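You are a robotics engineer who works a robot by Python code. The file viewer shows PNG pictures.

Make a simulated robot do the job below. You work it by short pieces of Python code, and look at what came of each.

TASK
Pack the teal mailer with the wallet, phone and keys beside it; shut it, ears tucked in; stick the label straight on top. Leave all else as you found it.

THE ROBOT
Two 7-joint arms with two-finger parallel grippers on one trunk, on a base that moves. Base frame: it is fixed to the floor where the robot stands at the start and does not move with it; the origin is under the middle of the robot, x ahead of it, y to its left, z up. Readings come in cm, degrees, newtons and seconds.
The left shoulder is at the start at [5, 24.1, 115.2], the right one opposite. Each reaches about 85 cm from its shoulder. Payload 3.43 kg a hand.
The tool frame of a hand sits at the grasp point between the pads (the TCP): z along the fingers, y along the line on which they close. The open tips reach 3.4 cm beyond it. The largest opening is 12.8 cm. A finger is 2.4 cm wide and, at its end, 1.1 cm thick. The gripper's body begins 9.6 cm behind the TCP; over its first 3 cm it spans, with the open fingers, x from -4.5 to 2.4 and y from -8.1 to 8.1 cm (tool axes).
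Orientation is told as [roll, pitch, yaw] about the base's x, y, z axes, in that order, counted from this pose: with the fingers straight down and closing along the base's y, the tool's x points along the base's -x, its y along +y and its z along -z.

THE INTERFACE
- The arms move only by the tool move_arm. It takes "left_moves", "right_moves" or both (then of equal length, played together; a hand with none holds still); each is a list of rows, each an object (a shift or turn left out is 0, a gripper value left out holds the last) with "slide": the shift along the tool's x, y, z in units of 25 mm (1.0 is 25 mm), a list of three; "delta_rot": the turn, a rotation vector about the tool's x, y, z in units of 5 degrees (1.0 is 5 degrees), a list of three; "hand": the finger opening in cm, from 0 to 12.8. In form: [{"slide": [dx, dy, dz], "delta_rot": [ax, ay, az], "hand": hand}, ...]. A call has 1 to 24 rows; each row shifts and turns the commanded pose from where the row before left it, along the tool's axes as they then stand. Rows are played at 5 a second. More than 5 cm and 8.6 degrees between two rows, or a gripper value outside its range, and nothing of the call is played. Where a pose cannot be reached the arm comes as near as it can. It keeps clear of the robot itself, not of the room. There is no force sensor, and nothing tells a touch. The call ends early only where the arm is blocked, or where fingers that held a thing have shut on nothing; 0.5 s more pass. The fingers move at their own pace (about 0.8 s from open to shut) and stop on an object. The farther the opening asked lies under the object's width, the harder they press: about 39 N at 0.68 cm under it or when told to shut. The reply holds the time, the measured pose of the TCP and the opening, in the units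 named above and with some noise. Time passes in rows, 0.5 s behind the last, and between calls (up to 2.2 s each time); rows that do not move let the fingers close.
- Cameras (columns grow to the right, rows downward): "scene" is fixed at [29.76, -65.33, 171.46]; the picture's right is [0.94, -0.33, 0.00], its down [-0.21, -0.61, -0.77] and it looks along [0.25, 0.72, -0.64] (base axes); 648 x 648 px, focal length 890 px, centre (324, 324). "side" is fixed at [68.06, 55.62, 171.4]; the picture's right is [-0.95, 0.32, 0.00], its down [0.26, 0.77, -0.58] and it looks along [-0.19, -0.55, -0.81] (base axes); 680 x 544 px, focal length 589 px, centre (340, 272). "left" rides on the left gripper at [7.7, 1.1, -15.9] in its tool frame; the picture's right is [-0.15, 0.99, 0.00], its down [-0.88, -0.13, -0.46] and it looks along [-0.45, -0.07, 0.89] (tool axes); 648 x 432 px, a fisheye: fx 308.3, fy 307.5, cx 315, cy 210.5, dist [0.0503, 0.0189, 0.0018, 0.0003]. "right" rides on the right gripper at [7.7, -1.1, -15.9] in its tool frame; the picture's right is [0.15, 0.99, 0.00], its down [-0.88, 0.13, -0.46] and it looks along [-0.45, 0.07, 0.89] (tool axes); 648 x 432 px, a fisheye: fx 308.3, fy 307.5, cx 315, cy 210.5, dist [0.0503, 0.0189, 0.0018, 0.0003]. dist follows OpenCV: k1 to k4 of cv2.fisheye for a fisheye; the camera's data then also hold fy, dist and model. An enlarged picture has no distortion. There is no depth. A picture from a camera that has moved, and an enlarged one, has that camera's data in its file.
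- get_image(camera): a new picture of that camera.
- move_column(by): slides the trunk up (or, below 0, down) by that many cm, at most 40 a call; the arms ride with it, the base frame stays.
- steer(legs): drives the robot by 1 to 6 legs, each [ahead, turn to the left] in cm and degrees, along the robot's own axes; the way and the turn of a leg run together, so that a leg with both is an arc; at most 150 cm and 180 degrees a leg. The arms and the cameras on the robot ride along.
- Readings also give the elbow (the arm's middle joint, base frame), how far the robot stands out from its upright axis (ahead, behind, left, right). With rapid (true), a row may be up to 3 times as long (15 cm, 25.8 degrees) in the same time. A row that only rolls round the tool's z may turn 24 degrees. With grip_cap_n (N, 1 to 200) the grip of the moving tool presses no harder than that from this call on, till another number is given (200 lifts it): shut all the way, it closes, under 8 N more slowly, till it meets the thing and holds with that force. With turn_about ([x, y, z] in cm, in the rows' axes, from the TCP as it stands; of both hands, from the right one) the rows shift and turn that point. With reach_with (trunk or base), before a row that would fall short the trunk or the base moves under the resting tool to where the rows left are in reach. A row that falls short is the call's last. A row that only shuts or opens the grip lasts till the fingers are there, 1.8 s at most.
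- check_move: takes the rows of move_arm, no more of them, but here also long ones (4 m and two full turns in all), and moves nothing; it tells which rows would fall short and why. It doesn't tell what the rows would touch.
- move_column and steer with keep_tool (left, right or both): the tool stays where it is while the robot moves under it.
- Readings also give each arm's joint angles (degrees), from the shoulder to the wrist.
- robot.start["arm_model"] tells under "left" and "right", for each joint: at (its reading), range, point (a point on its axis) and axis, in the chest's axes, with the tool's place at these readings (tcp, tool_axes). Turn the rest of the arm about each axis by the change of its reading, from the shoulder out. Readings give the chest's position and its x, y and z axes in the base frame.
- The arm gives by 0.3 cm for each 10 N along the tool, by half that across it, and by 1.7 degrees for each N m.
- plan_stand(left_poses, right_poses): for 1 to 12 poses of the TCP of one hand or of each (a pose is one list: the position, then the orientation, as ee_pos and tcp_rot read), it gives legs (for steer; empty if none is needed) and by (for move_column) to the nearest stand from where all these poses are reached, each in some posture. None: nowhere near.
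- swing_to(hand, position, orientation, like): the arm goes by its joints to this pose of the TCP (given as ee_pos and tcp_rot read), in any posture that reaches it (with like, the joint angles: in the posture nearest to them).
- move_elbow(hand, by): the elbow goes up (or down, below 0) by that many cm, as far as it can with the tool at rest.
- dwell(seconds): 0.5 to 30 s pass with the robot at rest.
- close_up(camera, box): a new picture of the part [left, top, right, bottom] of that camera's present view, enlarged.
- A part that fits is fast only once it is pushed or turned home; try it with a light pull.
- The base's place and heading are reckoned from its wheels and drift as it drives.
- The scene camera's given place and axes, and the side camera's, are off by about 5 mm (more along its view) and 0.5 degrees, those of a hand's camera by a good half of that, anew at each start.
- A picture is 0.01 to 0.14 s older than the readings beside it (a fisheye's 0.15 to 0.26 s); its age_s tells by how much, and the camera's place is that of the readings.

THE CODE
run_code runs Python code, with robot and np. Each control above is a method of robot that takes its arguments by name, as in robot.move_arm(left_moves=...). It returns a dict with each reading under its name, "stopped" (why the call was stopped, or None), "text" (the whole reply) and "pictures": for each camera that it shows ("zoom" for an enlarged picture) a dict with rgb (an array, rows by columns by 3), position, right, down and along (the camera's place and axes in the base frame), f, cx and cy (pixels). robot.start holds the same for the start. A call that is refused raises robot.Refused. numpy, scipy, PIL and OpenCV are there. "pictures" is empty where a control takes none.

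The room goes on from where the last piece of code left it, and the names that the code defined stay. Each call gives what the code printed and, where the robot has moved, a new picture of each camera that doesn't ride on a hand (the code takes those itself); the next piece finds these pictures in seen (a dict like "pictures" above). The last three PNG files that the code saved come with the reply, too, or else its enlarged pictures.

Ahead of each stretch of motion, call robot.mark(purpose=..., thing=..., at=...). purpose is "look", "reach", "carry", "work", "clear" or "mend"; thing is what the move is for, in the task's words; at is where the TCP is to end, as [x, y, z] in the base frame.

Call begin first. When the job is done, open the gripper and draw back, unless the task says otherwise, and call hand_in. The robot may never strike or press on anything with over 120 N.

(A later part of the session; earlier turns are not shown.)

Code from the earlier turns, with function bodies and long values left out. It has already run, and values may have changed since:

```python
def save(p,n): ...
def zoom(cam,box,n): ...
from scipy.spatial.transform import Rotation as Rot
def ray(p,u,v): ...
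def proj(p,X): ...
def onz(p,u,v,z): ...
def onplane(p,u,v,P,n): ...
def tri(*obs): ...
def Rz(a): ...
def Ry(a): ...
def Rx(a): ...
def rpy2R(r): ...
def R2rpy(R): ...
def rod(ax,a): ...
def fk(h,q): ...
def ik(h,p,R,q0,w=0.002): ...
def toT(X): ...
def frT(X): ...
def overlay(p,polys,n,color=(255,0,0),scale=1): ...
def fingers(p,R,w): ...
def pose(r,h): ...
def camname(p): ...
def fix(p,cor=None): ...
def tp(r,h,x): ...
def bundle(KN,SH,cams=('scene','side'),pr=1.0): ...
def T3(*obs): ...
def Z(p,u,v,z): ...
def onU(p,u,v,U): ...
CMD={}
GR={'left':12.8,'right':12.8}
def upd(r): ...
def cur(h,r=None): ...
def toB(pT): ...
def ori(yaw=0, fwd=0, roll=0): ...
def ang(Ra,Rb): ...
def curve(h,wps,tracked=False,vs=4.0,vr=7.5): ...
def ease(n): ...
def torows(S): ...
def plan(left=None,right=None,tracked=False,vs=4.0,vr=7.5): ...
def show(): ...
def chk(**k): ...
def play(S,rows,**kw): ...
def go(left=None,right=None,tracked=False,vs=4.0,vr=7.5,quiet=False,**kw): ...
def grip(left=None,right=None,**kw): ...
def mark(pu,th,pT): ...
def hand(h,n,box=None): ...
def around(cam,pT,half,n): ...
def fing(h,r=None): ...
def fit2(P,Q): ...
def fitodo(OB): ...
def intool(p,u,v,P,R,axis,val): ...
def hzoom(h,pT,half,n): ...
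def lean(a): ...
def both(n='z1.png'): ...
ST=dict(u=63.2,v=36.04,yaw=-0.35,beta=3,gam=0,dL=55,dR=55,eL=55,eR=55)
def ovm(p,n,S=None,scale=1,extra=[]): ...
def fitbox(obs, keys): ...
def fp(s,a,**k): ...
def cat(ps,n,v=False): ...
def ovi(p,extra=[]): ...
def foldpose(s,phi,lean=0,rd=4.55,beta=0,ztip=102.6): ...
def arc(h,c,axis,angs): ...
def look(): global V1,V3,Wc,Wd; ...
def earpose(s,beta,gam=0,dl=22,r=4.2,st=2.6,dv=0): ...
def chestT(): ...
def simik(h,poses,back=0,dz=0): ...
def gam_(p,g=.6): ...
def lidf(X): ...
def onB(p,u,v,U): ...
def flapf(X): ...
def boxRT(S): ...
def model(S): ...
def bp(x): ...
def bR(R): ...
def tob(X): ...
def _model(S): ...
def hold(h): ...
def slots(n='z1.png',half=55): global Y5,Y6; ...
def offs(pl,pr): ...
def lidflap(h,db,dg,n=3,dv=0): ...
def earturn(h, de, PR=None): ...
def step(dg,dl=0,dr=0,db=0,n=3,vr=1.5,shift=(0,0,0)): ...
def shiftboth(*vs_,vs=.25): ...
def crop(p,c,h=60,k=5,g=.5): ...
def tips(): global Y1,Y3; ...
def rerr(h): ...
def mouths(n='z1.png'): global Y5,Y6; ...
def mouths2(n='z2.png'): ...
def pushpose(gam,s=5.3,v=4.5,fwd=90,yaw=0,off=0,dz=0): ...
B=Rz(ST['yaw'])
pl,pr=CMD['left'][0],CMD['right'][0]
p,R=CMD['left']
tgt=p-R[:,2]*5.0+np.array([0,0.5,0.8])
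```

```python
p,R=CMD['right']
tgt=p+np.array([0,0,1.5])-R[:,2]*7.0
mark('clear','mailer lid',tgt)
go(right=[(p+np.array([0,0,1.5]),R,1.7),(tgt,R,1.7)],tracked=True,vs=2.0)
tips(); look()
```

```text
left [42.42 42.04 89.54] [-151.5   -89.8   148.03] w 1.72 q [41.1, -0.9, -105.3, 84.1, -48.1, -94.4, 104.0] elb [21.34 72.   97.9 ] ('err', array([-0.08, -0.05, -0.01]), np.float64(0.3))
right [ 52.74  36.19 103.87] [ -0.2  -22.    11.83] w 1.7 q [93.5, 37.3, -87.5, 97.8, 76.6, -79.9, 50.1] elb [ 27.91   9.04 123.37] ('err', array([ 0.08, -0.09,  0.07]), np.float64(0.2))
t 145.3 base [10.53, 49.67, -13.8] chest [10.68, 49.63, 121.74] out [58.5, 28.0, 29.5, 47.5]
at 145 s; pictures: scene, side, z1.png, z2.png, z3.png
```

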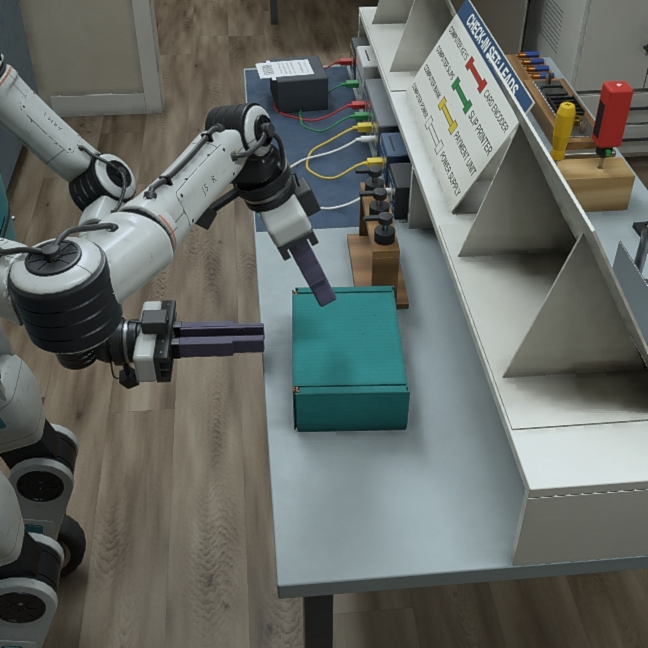

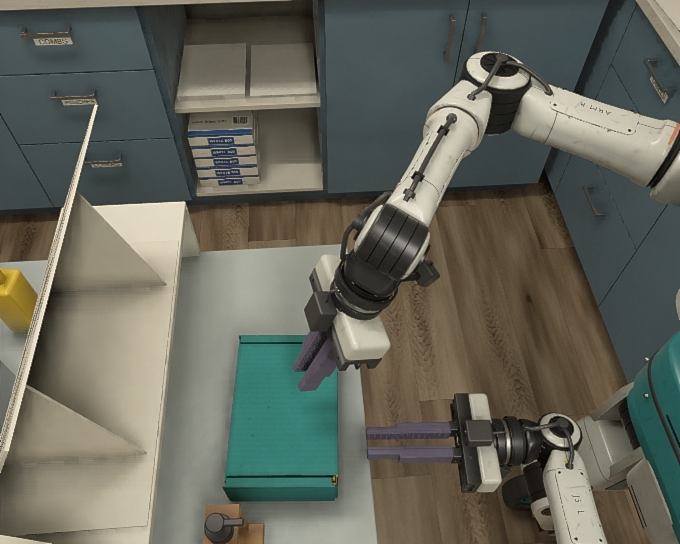

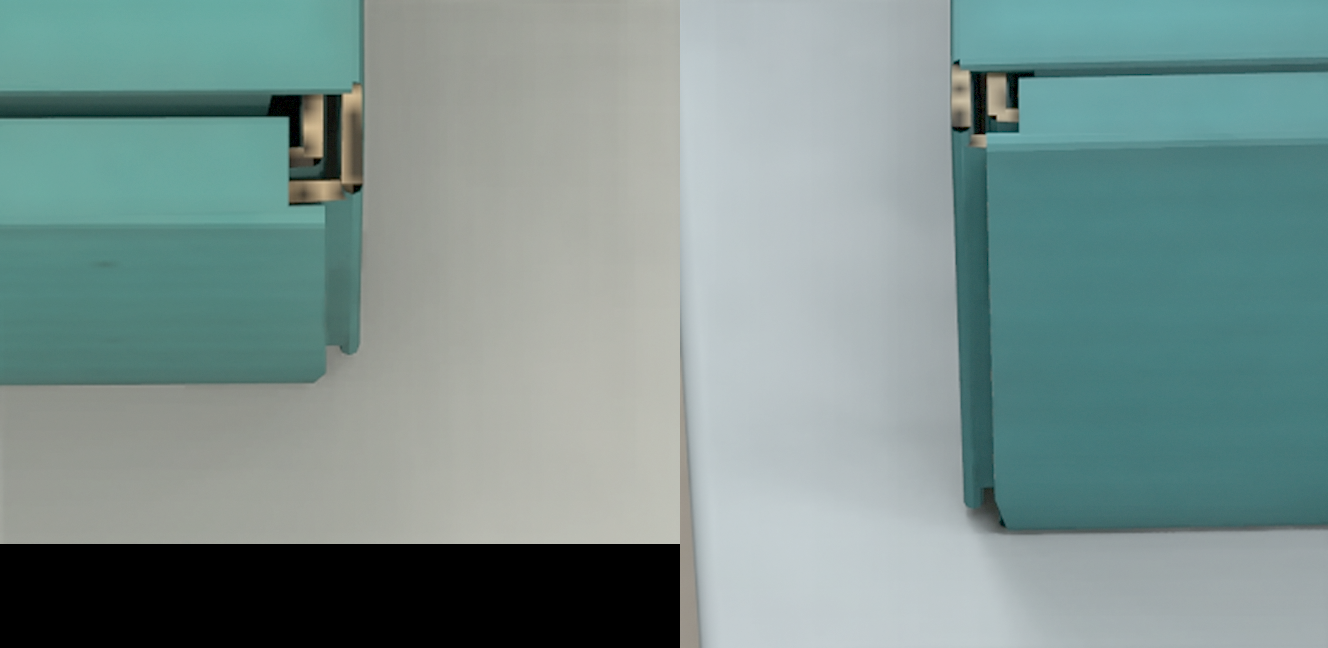

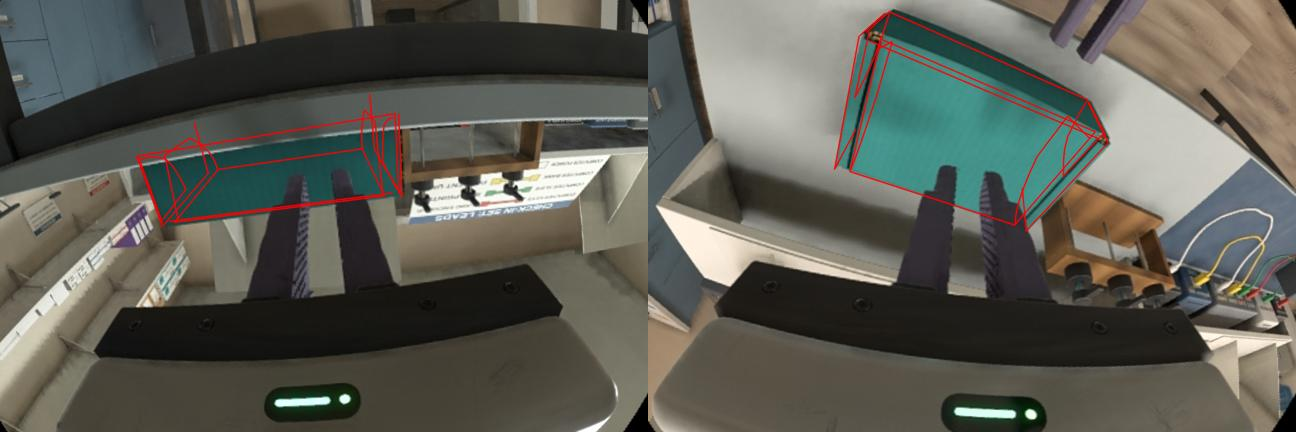

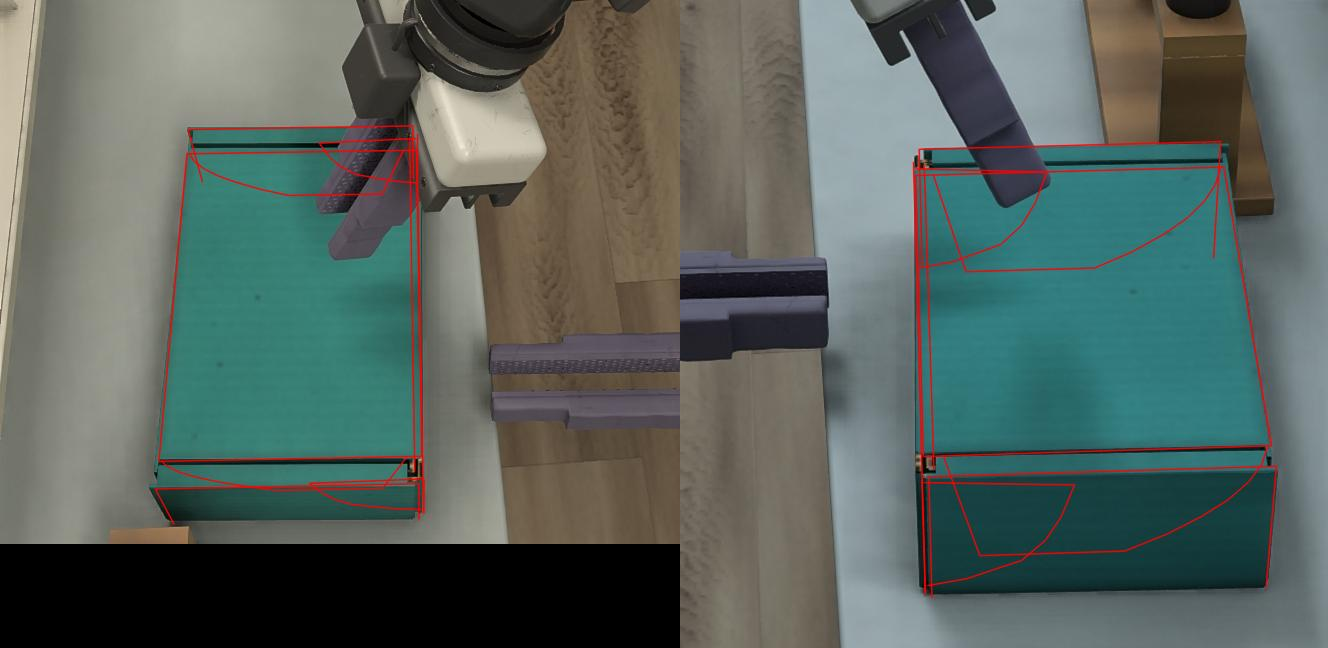

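```python
LAB=np.array([[49.25,121.86,93.3],[60.62,122.91,93.46],[59.9,130.43,93.48],[48.55,129.4,93.3]])
L1=around('scene',[55,126,92],54,'z1.png')
overlay(fix(L1),[frT(np.vstack([LAB,LAB[:1]]))],'z2.png')
L2=around('scene',[51,125,92.5],24,'z3.png')
print(chestT())
am=robot.start['arm_model']['left']
print(am if not isinstance(am,dict) else {k:(v if k!='joints' else '') for k,v in am.items()})
```

```text
(array([ -3.38,  50.22, 121.73]), array([[ 1.  , -0.01,  0.  ],
       [ 0.01,  1.  ,  0.  ],
       [ 0.  , -0.  ,  1.  ]]))
{'at': [103.21, 55.34, -78.86, 117.32, 107.33, -105.68, 65.25], 'range': [[-66.0, 170.0], [-23.0, 147.0], [-147.0, 147.0], [2.0, 144.0], [-164.0, 164.0], [-115.0, 115.0], [-172.0, 172.0]], 'point': [[5.0, 17.67, 0.0], [5.0, 24.11, 0.0], [10.15, 31.76, 1.21], [23.65, 48.5, 4.77], [29.19, 41.06, 7.95], [37.45, 23.25, 13.49], [37.45, 23.24, 7.99]], 'axis': [[0.0, -1.0, 0.0], [-0.2285, 0.0, 0.9735], [-0.5536, -0.8226, -0.13], [0.379, -0.1099, -0.9189], [-0.4047, 0.8733, -0.2713], [-0.9073, -0.4204, 0.0003], [-0.0001, 0.0011, 1.0]], 'slides': [False, False, False, False, False, False, False], 'tcp': [37.45, 23.22, -10.11], 'tool_axes': [[-1.0, -0.0019, -0.0001], [-0.0019, 1.0, -0.0011], [0.0001, -0.0011, -1.0]]}
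at 145 s; pictures: z1.png, z2.png, z3.png
```

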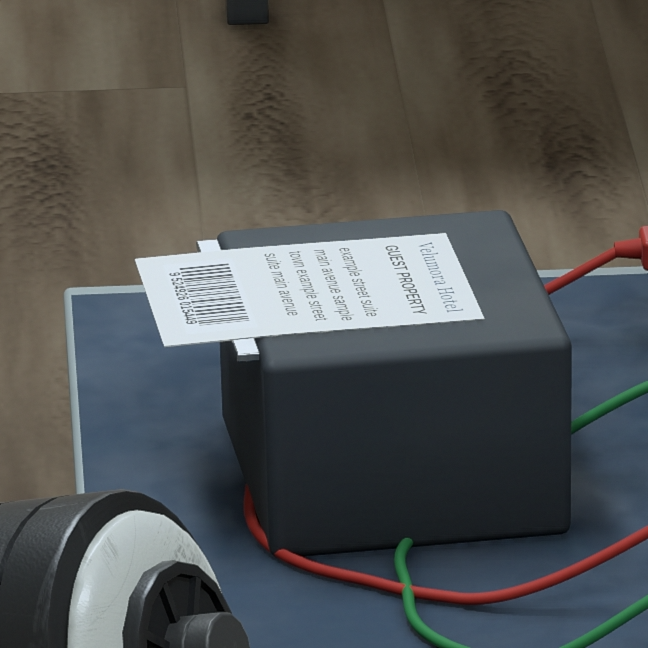

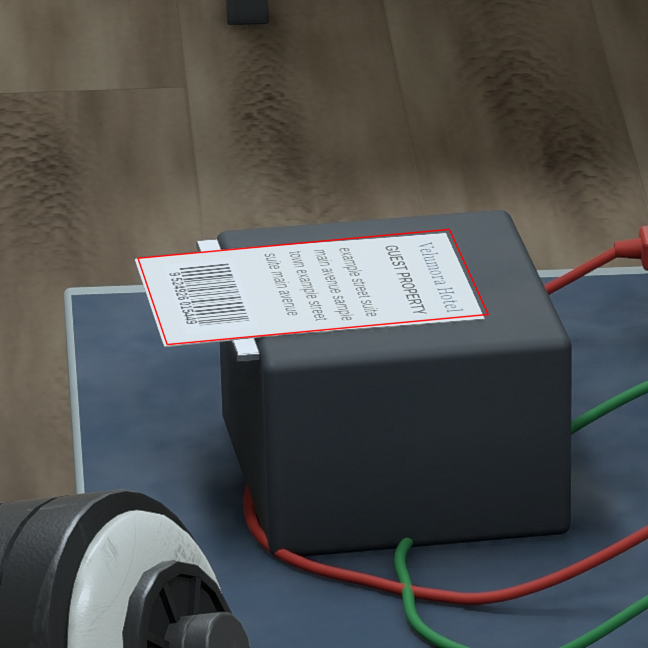

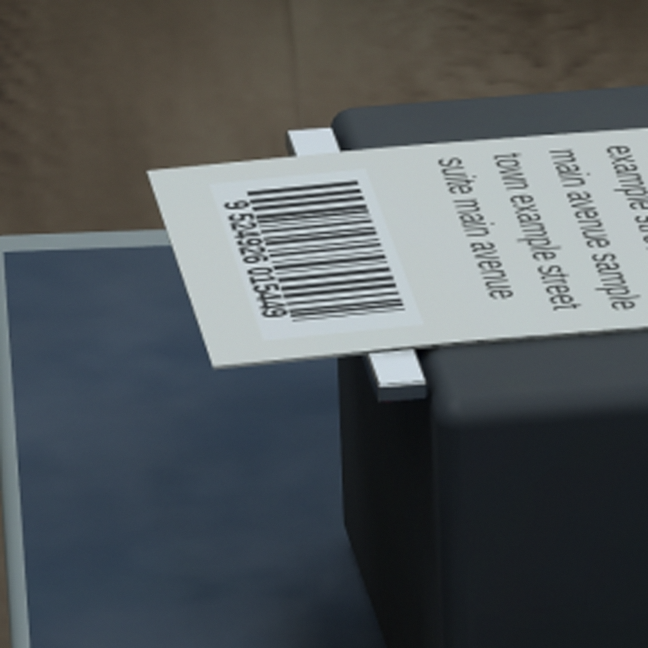

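```python
def lo(yaw,pitch=0,s=1):
    # hand pointing along yaw, pitched down by pitch, fingers closing vertically; s=+1: tool y up
    z=Rz(yaw)@np.array([np.cos(np.radians(pitch)),0,-np.sin(np.radians(pitch))])
    y=s*(Rz(yaw)@np.array([np.sin(np.radians(pitch)),0,np.cos(np.radians(pitch))]))
    return np.column_stack([np.cross(y,z),y,z])
from scipy.spatial.transform import Slerp
def dense(h,wps,n=6):
    out=[]; p0,R0_=CMD[h]
    for p,R in wps:
        sl=Slerp([0,1],Rot.from_matrix([R0_,R]))
        for t in np.linspace(0,1,n+1)[1:]: out.append((p0+(np.array(p)-p0)*t,sl(t).as_matrix()))
        p0,R0_=np.array(p,float),R
    return out
nc=(LAB[0]+LAB[3])/2
for s in (1,-1):
  for psi in (0,10):
    print('s',s,'psi',psi, 'cam side',lo(5.3+psi,0,s)[:,0].round(2))
    Rg=lo(5.3+psi,0,s); g=nc-Rg[:,2]*1.6
    Rp=lo(-3.5+psi,10,s); pl=bp([-13.05,0,95.1])-Rp[:,2]*1.6
    simik('left',dense('left',[(g-Rg[:,2]*5,Rg)],5)+[(g,Rg)])
```

```text
s 1 psi 0 cam side [-0.09  1.    0.  ]
left [42.5 58.7 90.3] e0.00 [  49.   27. -113.  109.  -48.  -97.   92.] elb [ 26.  37. -19.] wr [ 22.   9. -31.]
left [42.4 75.3 91. ] e0.00 [  57.   55. -122.  118.  -55.  -87.   89.] elb [ 21.  48. -11.] wr [ 22.  25. -30.]
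left [42.4 91.8 91.8] e0.00 [  62.   78. -125.  111.  -67.  -69.   93.] elb [11. 54. -5.] wr [ 23.  41. -29.]
left [ 42.4 108.4  92.6] e0.00 [  64.   86. -125.   88.  -84.  -60.  105.] elb [ 8. 55. -3.] wr [ 23.  57. -29.]
left [ 42.3 125.   93.3] e0.00 [  53.   72. -129.   39.  -87.  -68.  127.] elb [13. 53. -8.] wr [ 23.  72. -28.]
left [ 47.3 125.5  93.3] e0.00 [  48.   61. -128.   19.  -85.  -64.  138.] elb [ 16.  50. -12.] wr [ 28.  73. -28.]
s 1 psi 10 cam side [-0.26  0.96  0.  ]
left [42.5 58.4 90.3] e0.00 [  48.   26. -111.  109.  -46.  -98.   91.] elb [ 26.  36. -20.] wr [ 22.   8. -30.]
left [42.5 74.8 91. ] e0.00 [  56.   52. -119.  120.  -49.  -91.   85.] elb [ 21.  48. -12.] wr [ 23.  23. -29.]
left [42.5 91.2 91.8] e0.00 [  61.   76. -123.  115.  -57.  -73.   85.] elb [12. 54. -5.] wr [ 23.  37. -28.]
left [ 42.5 107.5  92.6] e0.00 [  63.   86. -122.   96.  -69.  -60.   91.] elb [ 8. 55. -3.] wr [ 23.  52. -28.]
left [ 42.5 123.9  93.3] e0.00 [  61.   80. -126.   59.  -79.  -59.  107.] elb [11. 54. -5.] wr [ 24.  67. -28.]
left [ 47.4 125.2  93.3] e0.00 [  60.   71. -125.   46.  -78.  -55.  114.] elb [15. 53. -7.] wr [ 28.  69. -28.]
s -1 psi 0 cam side [ 0.09 -1.    0.  ]
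left [42.5 58.7 90.3] e0.00 [  42.   28. -106.  107.  -55.  -93.  126.] elb [ 24.  37. -21.] wr [ 22.   9. -32.]
left [42.4 75.3 91. ] e0.00 [  43.   56. -107.  116.  -62.  -83.  159.] elb [ 17.  49. -14.] wr [ 22.  25. -31.]
left [42.4 91.8 91.8] e0.00 [-26.  16.  20. 108. -48.  12. 124.] elb [ -6.  33. -27.] wr [ 23.  41. -31.]
left [ 42.4 108.4  92.6] e0.00 [-22.  33.  30.  86. -33.  26. 143.] elb [ -3.  42. -24.] wr [ 23.  57. -30.]
left [ 42.3 125.   93.3] e0.00 [  0.  51.  25.  39. -29.  50. 159.] elb [  7.  49. -19.] wr [ 23.  72. -28.]
left [ 47.3 125.5  93.3] e0.00 [ 24.  52.  15.  18. -36.  56. 155.] elb [ 14.  49. -16.] wr [ 28.  73. -28.]
s -1 psi 10 cam side [ 0.26 -0.96  0.  ]
left [42.5 58.4 90.3] e0.00 [  41.   26. -106.  105.  -56.  -95.  125.] elb [ 24.  36. -22.] wr [ 22.   8. -32.]
left [42.5 74.8 91. ] e0.00 [  42.   52. -106.  114.  -62.  -88.  157.] elb [ 18.  48. -16.] wr [ 23.  23. -32.]
left [42.5 91.2 91.8] e1.70 [-28.  24.   8. 113. -90. -13. 169.] elb [ -7.  37. -26.] wr [ 23.  37. -30.]
left [ 42.5 107.5  92.6] e0.00 [-15.  17.  38.  92. -62.  23. 158.] elb [ -1.  35. -29.] wr [ 23.  52. -30.]
left [ 42.5 123.9  93.3] e0.00 [ -4.  38.  39.  59. -49.  34. 169.] elb [  5.  44. -24.] wr [ 24.  67. -28.]
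left [ 47.4 125.2  93.3] e0.00 [ 10.  41.  34.  46. -51.  36. 165.] elb [ 10.  45. -22.] wr [ 28.  69. -28.]
at 145 s; pictures: none, as the robot has not moved
```

```python
psi=5
Rg=lo(5.3+psi,0,1); g=nc-Rg[:,2]*1.6
Rp=lo(-3.5+psi,10,1); pl=bp([-13.05,0,95.1])-Rp[:,2]*1.6
simik('left',dense('left',[(g-Rg[:,2]*4,Rg),(g,Rg),(g+[-4,-3,12],Rg),(pl+[-3,0,9],Rp),(pl,Rp)],3))
mid=np.array([40.0,85,92.0]); Rm=Slerp([0,1],Rot.from_matrix([CMD['left'][1],Rg]))(0.55).as_matrix()
WP=[(mid,Rm,2.6),(g-Rg[:,2]*4,Rg,3.2)]
chk(left=WP+[(g,Rg,3.2)],tracked=True)
S,rows=plan(left=WP,tracked=True,vs=4.6); print(len(rows['left'])); print(np.array([s[0] for s in S['left']]).round(1))
```

```text
left [42.8 69.6 90.8] e0.00 [  54.   45. -117.  117.  -49.  -93.   88.] elb [ 23.  45. -15.] wr [ 23.  19. -30.]
left [43.1 97.1 92. ] e0.00 [  60.   82. -120.  107.  -67.  -64.   90.] elb [10. 55. -4.] wr [ 23.  44. -29.]
left [ 43.4 124.6  93.3] e0.00 [  58.   75. -127.   48.  -84.  -62.  118.] elb [12. 54. -6.] wr [ 24.  70. -28.]
left [ 44.7 124.9  93.3] e0.00 [  58.   73. -127.   45.  -84.  -61.  120.] elb [13. 53. -7.] wr [ 25.  70. -28.]
left [ 46.  125.1  93.3] e0.00 [  57.   70. -127.   41.  -84.  -60.  122.] elb [14. 53. -7.] wr [ 27.  70. -28.]
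left [ 47.3 125.3  93.3] e0.00 [  56.   68. -127.   36.  -84.  -59.  124.] elb [15. 52. -8.] wr [ 28.  71. -28.]
left [ 46.  124.3  97.3] e0.00 [  67.   80. -124.   54.  -92.  -53.  116.] elb [11. 54. -4.] wr [ 27.  70. -24.]
left [ 44.7 123.3 101.3] e0.00 [  73.   90. -118.   67.  -99.  -45.  113.] elb [ 6. 55. -1.] wr [ 25.  69. -20.]
left [ 43.3 122.3 105.3] e0.00 [  75.   98. -111.   77. -105.  -37.  112.] elb [ 2. 55. -0.] wr [ 24.  68. -16.]
left [ 44.5  93.9 105. ] e0.00 [  71.   96. -107.  129.  -46.  -50.   36.] elb [ 3. 55. -0.] wr [ 25.  40. -15.]
left [ 45.6  65.5 104.7] e0.00 [  66.   41. -101.  134.  -24. -100.    7.] elb [ 27.  43. -10.] wr [ 26.  13. -14.]
left [ 46.7  37.  104.4] e0.00 [  63.  -12.  -94.   90.  -16. -104.    0.] elb [ 32.  16. -14.] wr [ 27. -14. -13.]
left [ 47.7  37.  101.4] e0.00 [  61.  -12.  -96.   86.  -18. -101.    3.] elb [ 31.  16. -15.] wr [ 28. -14. -16.]
left [48.7 37.  98.4] e0.00 [ 59. -12. -98.  81. -19. -97.   7.] elb [ 31.  16. -16.] wr [ 29. -14. -19.]
left [49.7 37.  95.4] e0.00 [  57.  -12. -100.   76.  -20.  -93.   10.] elb [ 30.  16. -16.] wr [ 30. -14. -22.]
24 rows: every row is in reach
20
[[ 42.5  42.1  89.6]
 [ 42.3  43.7  89.7]
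 [ 41.9  47.1  89.9]
 [ 41.4  51.6  90.2]
 [ 41.   56.2  90.5]
 [ 40.7  60.7  90.8]
 [ 40.5  65.2  91. ]
 [ 40.3  69.8  91.3]
 [ 40.1  74.3  91.5]
 [ 40.   78.8  91.7]
 [ 40.   83.4  91.9]
 [ 40.   87.9  92.1]
 [ 40.1  92.4  92.3]
 [ 40.4  97.   92.5]
 [ 40.7 101.5  92.6]
 [ 41.  106.   92.8]
 [ 41.5 110.6  92.9]
 [ 42.  115.1  93.1]
 [ 42.7 119.6  93.2]
 [ 43.1 123.   93.3]
 [ 43.4 124.6  93.3]]
at 145 s; pictures: scene, side
```

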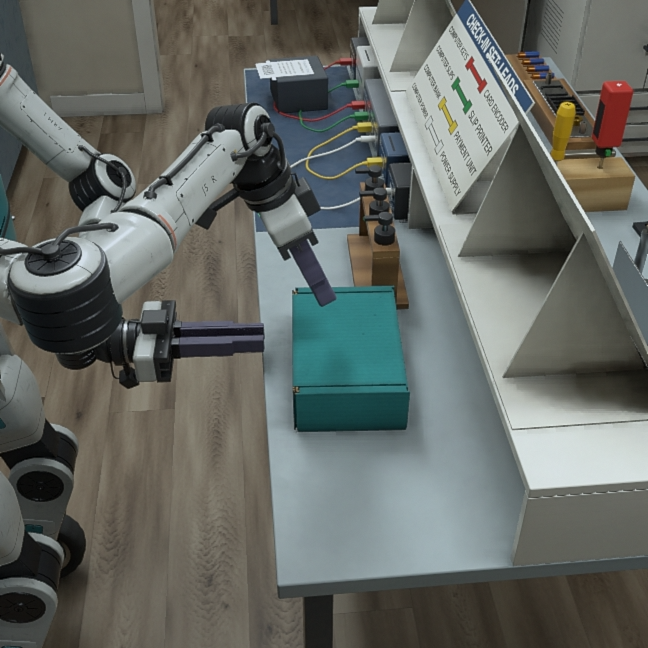

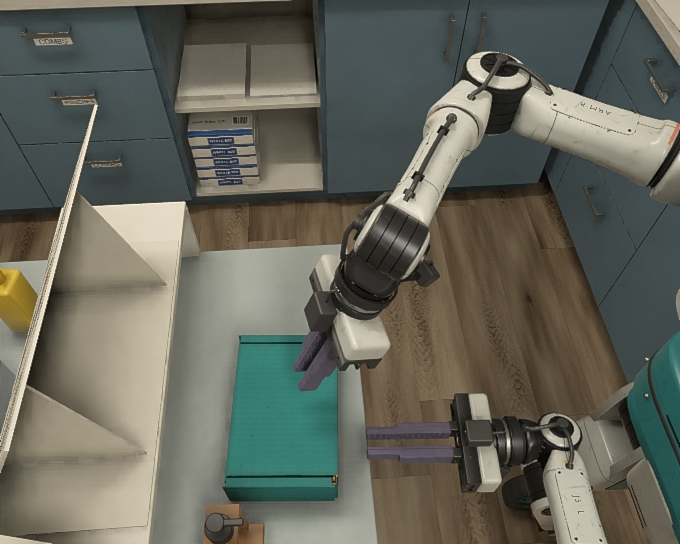

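```python
mark('reach','label',g)
WP=[(mid,Rm,2.6),(g-Rg[:,2]*6.0+[0,-6,0],Slerp([0,1],Rot.from_matrix([Rm,Rg]))(0.95).as_matrix(),3.2),(g-Rg[:,2]*3.5,Rg,3.2)]
go(left=WP,tracked=True,vs=4.6)
H1=hand('left','z1.png'); overlay(fix(H1),[frT(np.vstack([LAB,LAB[:1]]))],'z1.png',scale=2)
H2=hzoom('left',nc,60,'z2.png')
L2=around('scene',[49,125,92.5],40,'z3.png')
```

```text
left [ 44.16 124.62  92.98] [ 90.    -0.2  -79.87] w 3.2 q [53.2, 74.1, -120.4, 46.0, -86.7, -60.7, 119.2] elb [  8.81 103.73 114.78] ('err', array([ 0.28, -0.1 , -0.32]), np.float64(0.3))
right [ 52.74  36.17 103.85] [ -0.1  -22.1   11.83] w 1.7 q [93.5, 37.3, -87.5, 97.8, 76.6, -79.9, 50.1] elb [ 27.91   9.04 123.37] ('err', array([ 0.08, -0.1 ,  0.05]), np.float64(0.2))
t 149.7 base [10.53, 49.67, -13.8] chest [10.68, 49.63, 121.73] out [58.5, 28.0, 81.0, 47.5]
at 150 s; pictures: scene, side, z1.png, z2.png, z3.png
```

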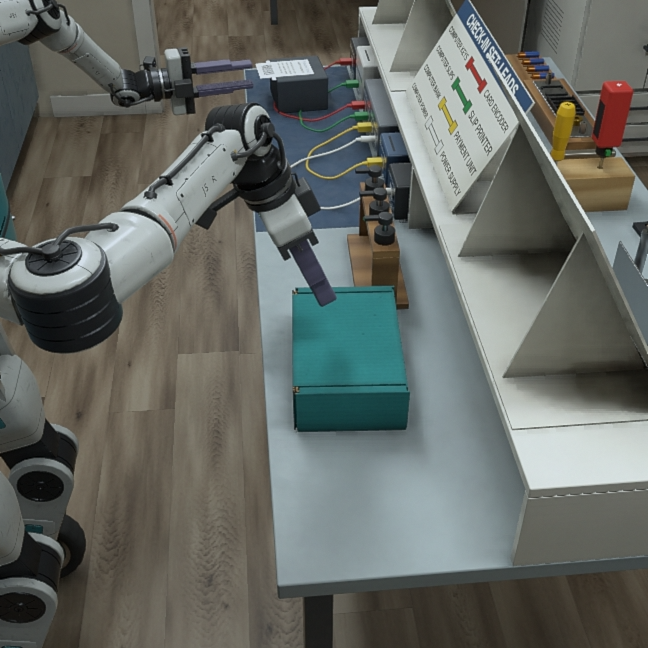

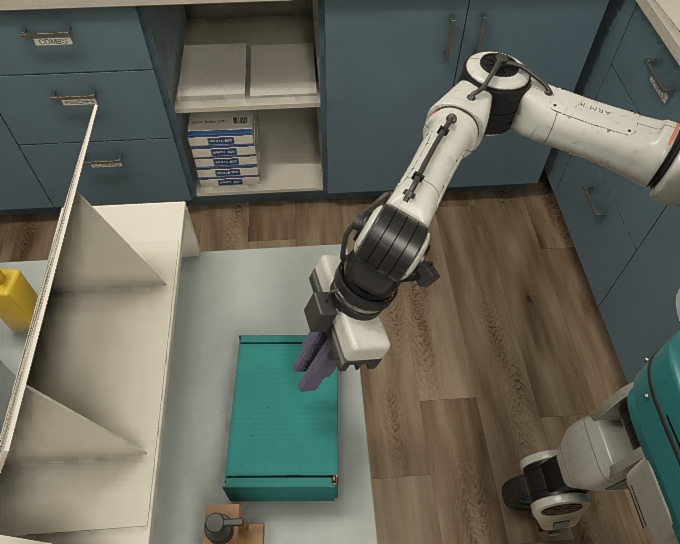

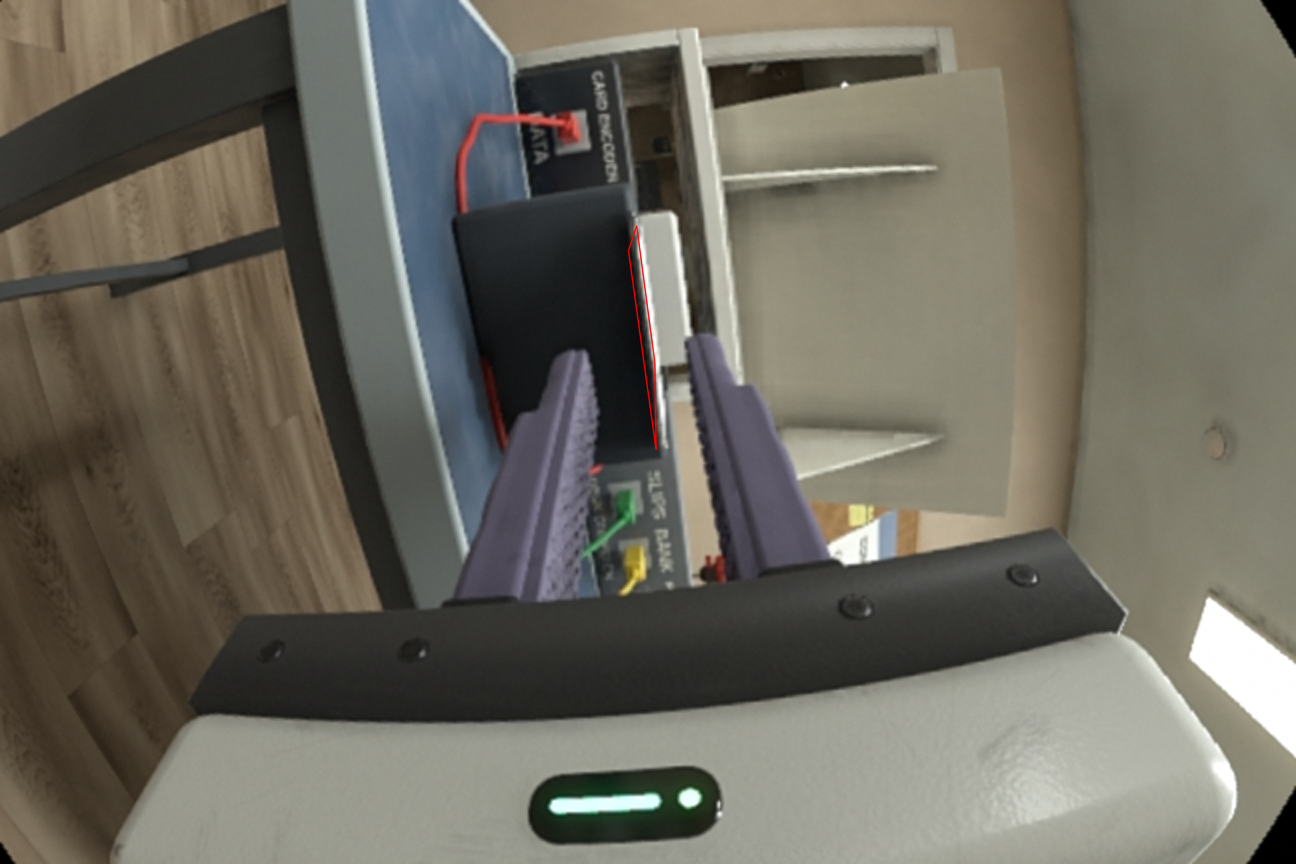

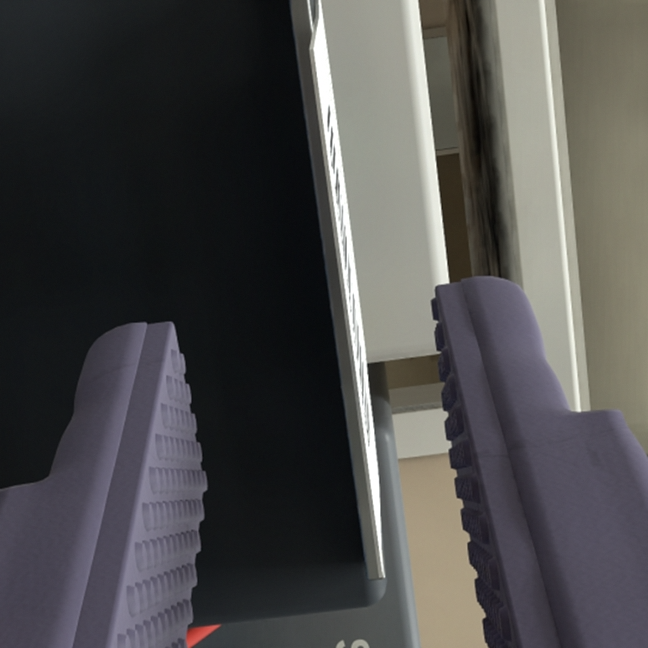

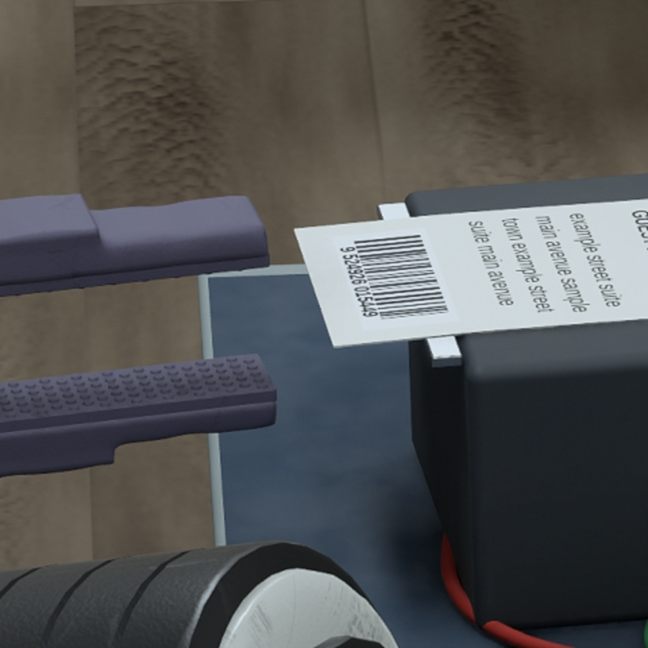

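```python
nl,e1=T3((H2,313,50),(L2,294,229)); nr,e2=T3((H2,383,578),(L2,332,347))
print(nl,e1,nr,e2,np.linalg.norm(nl-nr))
# lower finger pad tip, left corner
f1,e=T3((H2,172,322),(L2,260,354)); print('lower pad tip left',f1,e)
p,R=cur('left'); print('pred',p+R@[1.2,-1.6,3.4], 'TCP',p)
for X in (nl,nr,f1): print(R.T@(X-p))
zl=(nl[2]+nr[2])/2
print('bar',Z(L2,379,206,zl-0.1),Z(L2,433,358,zl-0.1))
overlay(fix(L2),[frT(np.array([p+R@[x,y,z] for x,z in((1.2,-3),(1.2,3.4),(-1.2,3.4),(-1.2,-3))])) for y in(-1.6,1.6)],'z1.png')
overlay(fix(H2),[frT(np.array([p+R@[x,y,z] for x,z in((1.2,-3),(1.2,3.4),(-1.2,3.4),(-1.2,-3))])) for y in(-1.6,0,1.6)],'z2.png')
```

```text
[ 48.43 129.29  93.51] [0.18, 0.18] [ 49.13 121.78  93.5 ] [0.22, 0.22] 7.5413195131886575
lower pad tip left [ 47.33 126.25  91.34] [0.14, 0.14]
pred [ 47.3  126.39  91.37] TCP [ 44.16 124.62  92.98]
[3.85 0.55 5.03]
[-3.67  0.51  4.39]
[ 1.05 -1.63  3.4 ]
bar [ 50.75 130.37  93.4 ] [ 51.64 120.53  93.4 ]
at 150 s; pictures: z1.png, z2.png
```

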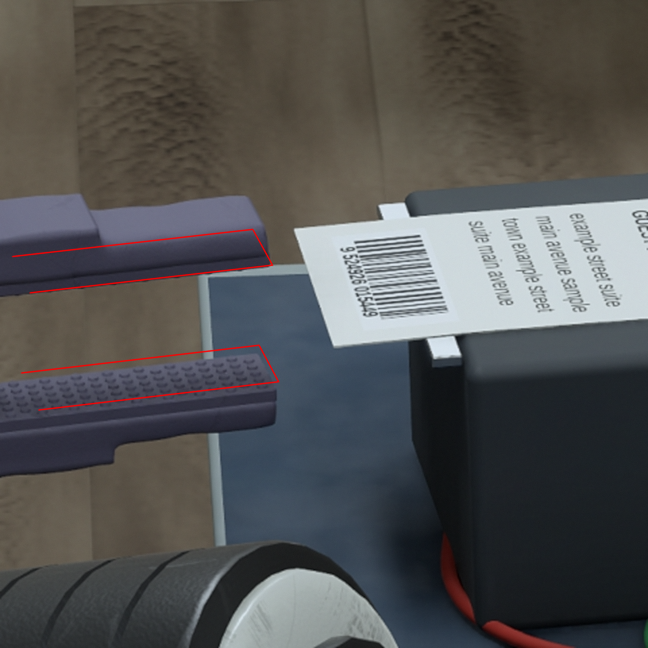

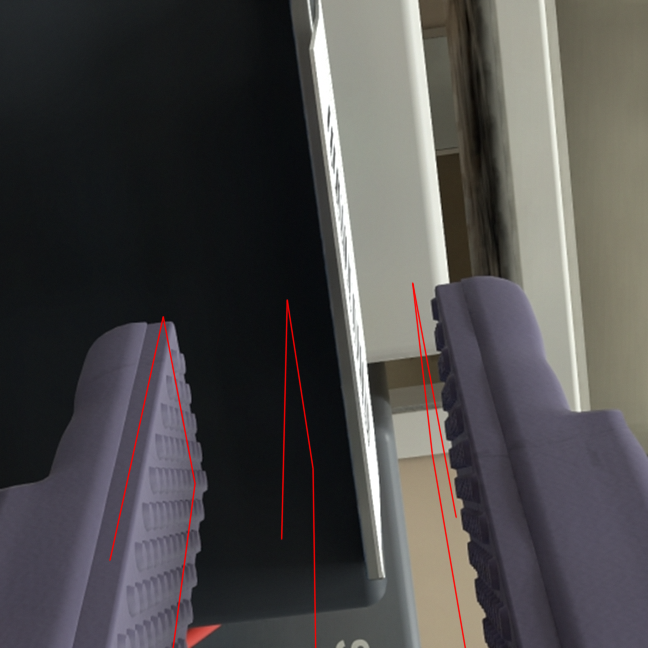

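```python
p,R=CMD['left']
g=p+R@[0.1,0.5,3.1]
mark('reach','label',g)
go(left=[(p+R@[0.05,0.4,1.2],R,2.8),(g,R,1.8)],tracked=True,vs=1.2)
H2=hzoom('left',nc+[1,0,0],60,'z2.png')
L2=around('scene',[50,125,92.5],40,'z3.png'); cat([H2['rgb'],L2['rgb']],'z2.png')
import os; os.remove('z3.png')
```

```text
left [ 47.18 125.24  93.38] [ 90.    -0.2  -79.77] w 1.8 q [53.6, 69.1, -119.8, 37.5, -87.9, -57.9, 123.9] elb [ 10.71 102.61 113.45] ('err', array([ 0.27, -0.14, -0.42]), np.float64(0.2))
right [ 52.74  36.18 103.86] [ -0.   -22.    11.93] w 1.7 q [93.5, 37.3, -87.5, 97.8, 76.6, -79.9, 50.1] elb [ 27.91   9.04 123.37] ('err', array([ 0.08, -0.09,  0.06]), np.float64(0.2))
t 151.1 base [10.53, 49.67, -13.8] chest [10.68, 49.63, 121.73] out [58.5, 28.0, 81.6, 47.5]
at 151 s; pictures: scene, side, z2.png
```

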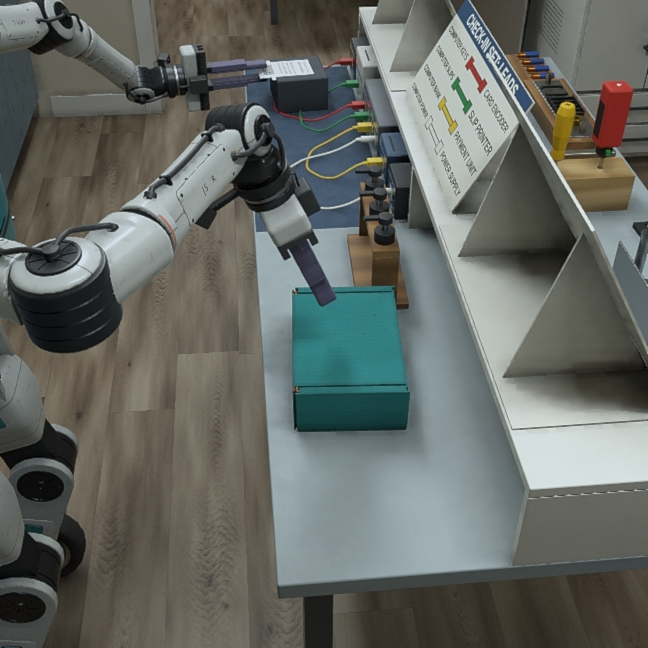

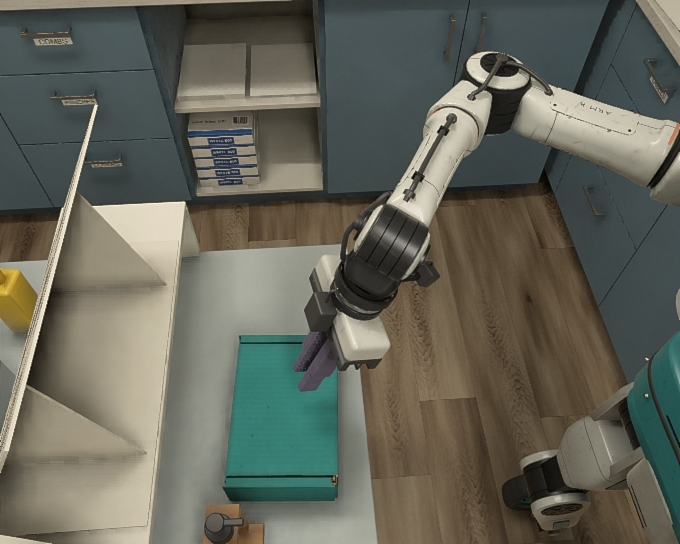

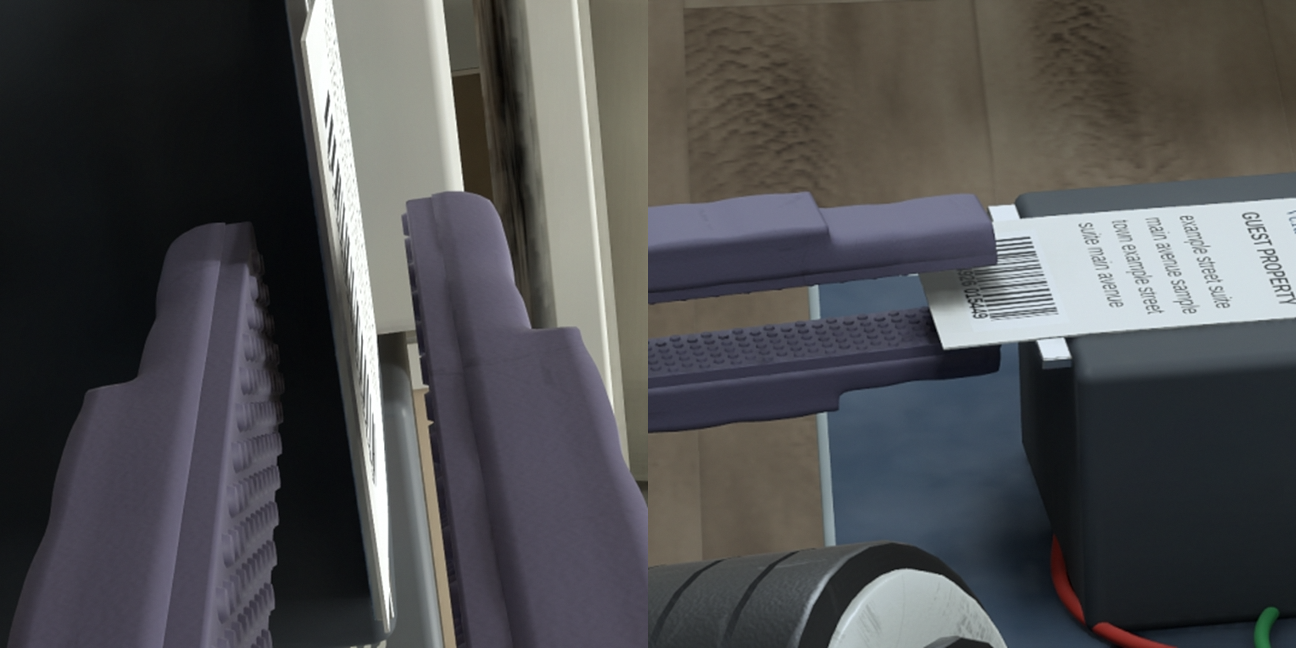

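```python
grip(left=0)
p,R=CMD['left']
t1=p+np.array([-0.2,0,1.5])
mark('carry','label',t1)
go(left=[(t1,R,0)],tracked=True,vs=0.5)
H2=hzoom('left',nc+[2,0,1],75,'/tmp/a.jpg')
L2=around('scene',[54,125,92.5],54,'/tmp/a.jpg'); cat([H2['rgb'],L2['rgb']],'z2.png')
```

```text
grip 0.03 1.7 None
left [ 46.89 125.28  94.92] [ 90.    -0.2  -79.87] w 0.03 q [57.1, 72.6, -119.6, 42.4, -90.3, -56.2, 122.3] elb [ 10.   103.29 114.87] ('err', array([ 0.18, -0.1 , -0.38]), np.float64(0.3))
right [ 52.74  36.17 103.86] [ -0.2  -22.    11.83] w 1.7 q [93.5, 37.3, -87.5, 97.8, 76.6, -79.9, 50.1] elb [ 27.91   9.04 123.37] ('err', array([ 0.08, -0.1 ,  0.06]), np.float64(0.2))
t 153.2 base [10.53, 49.67, -13.8] chest [10.68, 49.63, 121.73] out [58.5, 28.0, 81.7, 47.5]
at 153 s; pictures: scene, side, z2.png
```

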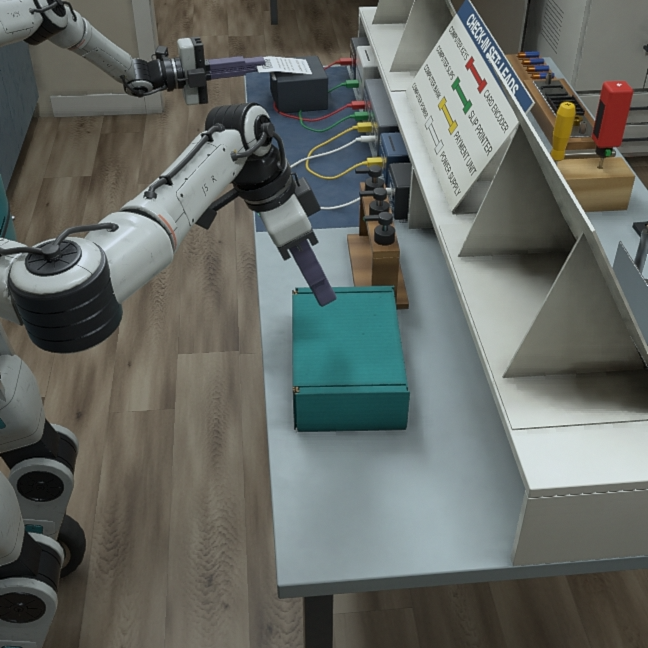

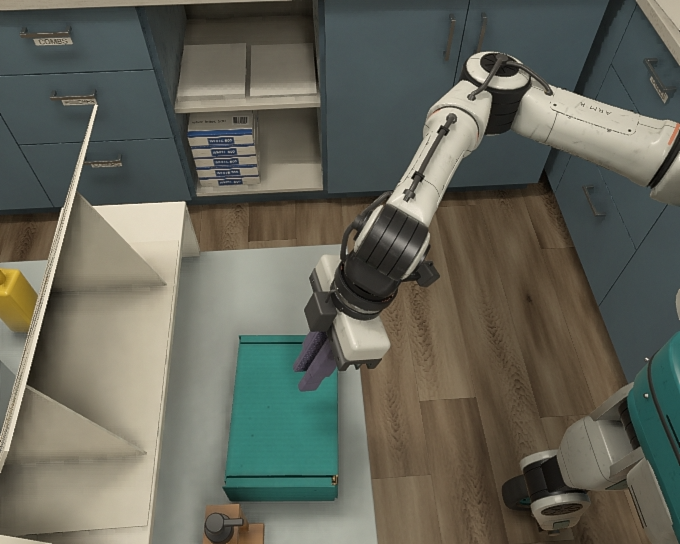

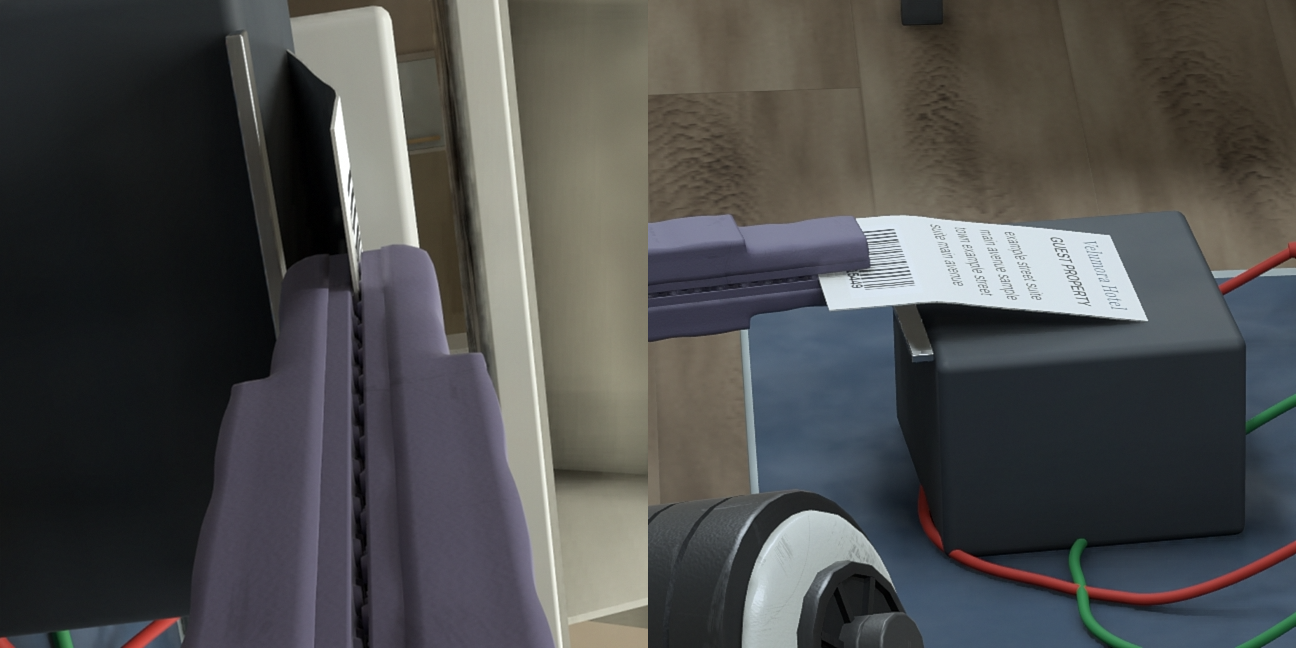

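```python
p,R=CMD['left']
Rp=lo(-3.5+psi,0,1); pl=bp([-13.05,0,102.0])-Rp[:,2]*1.6
sl=Slerp([0,1],Rot.from_matrix([R,Rp]))
WL=[(p+[-1.0,-1.0,5.0],R,0),(np.array([44.5,115,103.0]),sl(.1).as_matrix(),0),(np.array([44.5,62,103.0]),sl(.7).as_matrix(),0),(pl,Rp,0)]
pr,Rr=CMD['right']
WR=[(np.array([57.5,31.0,108.0]),Rr,1.7)]
chk(left=WL,right=WR,tracked=True)
S,rows=plan(left=WL,right=WR,tracked=True,vs=4.6); print(len(rows['left'])); print(np.array([np.r_[a[0],b[0]] for a,b in zip(S['left'],S['right'])]).round(1))
```

```text
25 rows: every row is in reach
25
[[ 46.7 125.4  95.3  52.7  36.3 103.8]
 [ 46.4 125.3  97.   52.7  36.2 103.9]
 [ 45.8 124.6  99.9  52.9  36.  104. ]
 [ 45.2 122.2 101.7  53.1  35.8 104.2]
 [ 44.6 117.7 102.8  53.3  35.6 104.4]
 [ 44.5 113.5 103.   53.5  35.3 104.5]
 [ 44.5 109.6 103.   53.7  35.1 104.7]
 [ 44.5 105.6 103.   53.9  34.9 104.9]
 [ 44.5 101.6 103.   54.1  34.7 105.1]
 [ 44.5  97.5 103.   54.3  34.4 105.3]
 [ 44.5  93.5 103.   54.6  34.2 105.4]
 [ 44.5  89.4 103.   54.8  34.  105.6]
 [ 44.5  85.4 103.   55.   33.8 105.8]
 [ 44.5  81.3 103.   55.2  33.5 106. ]
 [ 44.5  77.2 103.   55.4  33.3 106.2]
 [ 44.5  73.1 103.   55.6  33.1 106.3]
 [ 44.5  69.1 103.   55.8  32.8 106.5]
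 [ 44.5  65.1 103.   56.   32.6 106.7]
 [ 44.5  61.1 103.   56.2  32.4 106.9]
 [ 44.8  57.1 102.9  56.4  32.2 107.1]
 [ 45.4  53.2 102.8  56.6  31.9 107.3]
 [ 46.3  49.2 102.7  56.9  31.7 107.4]
 [ 47.3  45.3 102.5  57.1  31.5 107.6]
 [ 48.5  41.4 102.2  57.3  31.3 107.8]
 [ 49.3  38.4 102.1  57.4  31.1 107.9]
 [ 49.7  37.  102.   57.5  31.  108. ]]
at 153 s; pictures: scene, side
```

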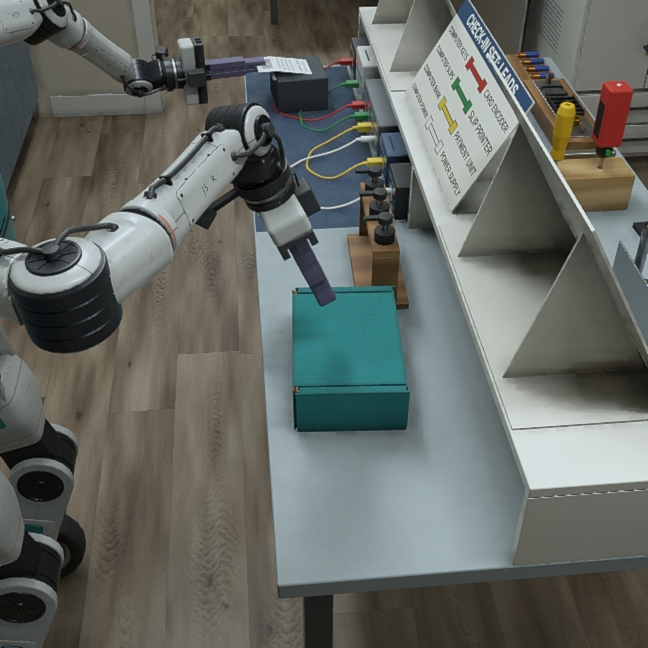

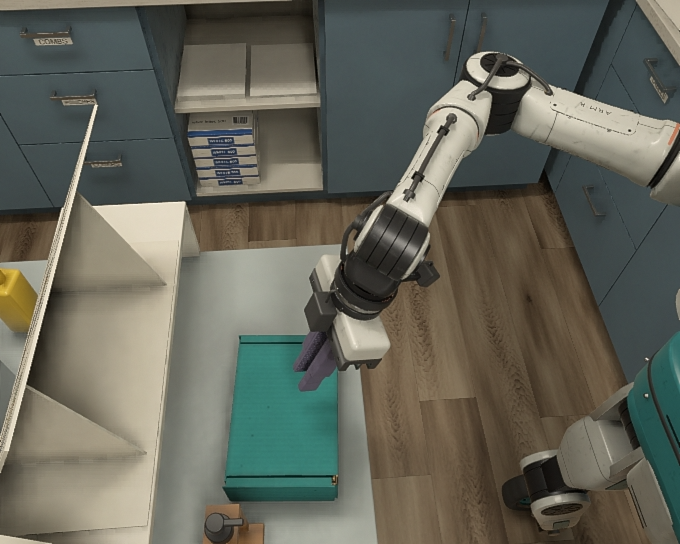

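```python
WR=[(np.array([57.0,35.5,109.5]),Rr,1.7)]
mark('carry','label',pl)
go(left=WL,right=WR,tracked=True,vs=4.85)
A1=around('side',bp([-7.5,0,96]),100,'/tmp/a.jpg'); A2=around('scene',bp([-7.5,0,95]),90,'/tmp/a.jpg')
save(A1,'z1.png'); save(A2,'z2.png')
both('z3.png')
```

```text
left [ 49.76  37.04 101.82] [ 89.9   -0.1  -88.67] w 0.03 q [52.5, -11.5, -91.7, 79.7, -37.0, -92.8, 0.7] elb [ 25.33  66.43 103.34] ('err', array([ 0.07, -0.01, -0.18]), np.float64(0.2))
right [ 57.11  35.7  109.42] [ -0.1  -22.    11.93] w 1.7 q [98.8, 32.2, -85.8, 83.6, 82.1, -82.9, 40.4] elb [ 29.01  11.64 126.19] ('err', array([ 0.11,  0.2 , -0.08]), np.float64(0.2))
t 159.4 base [10.53, 49.67, -13.8] chest [10.64, 49.69, 121.77] out [63.0, 28.0, 30.1, 45.4]
at 159 s; pictures: scene, side, z1.png, z2.png, z3.png
```

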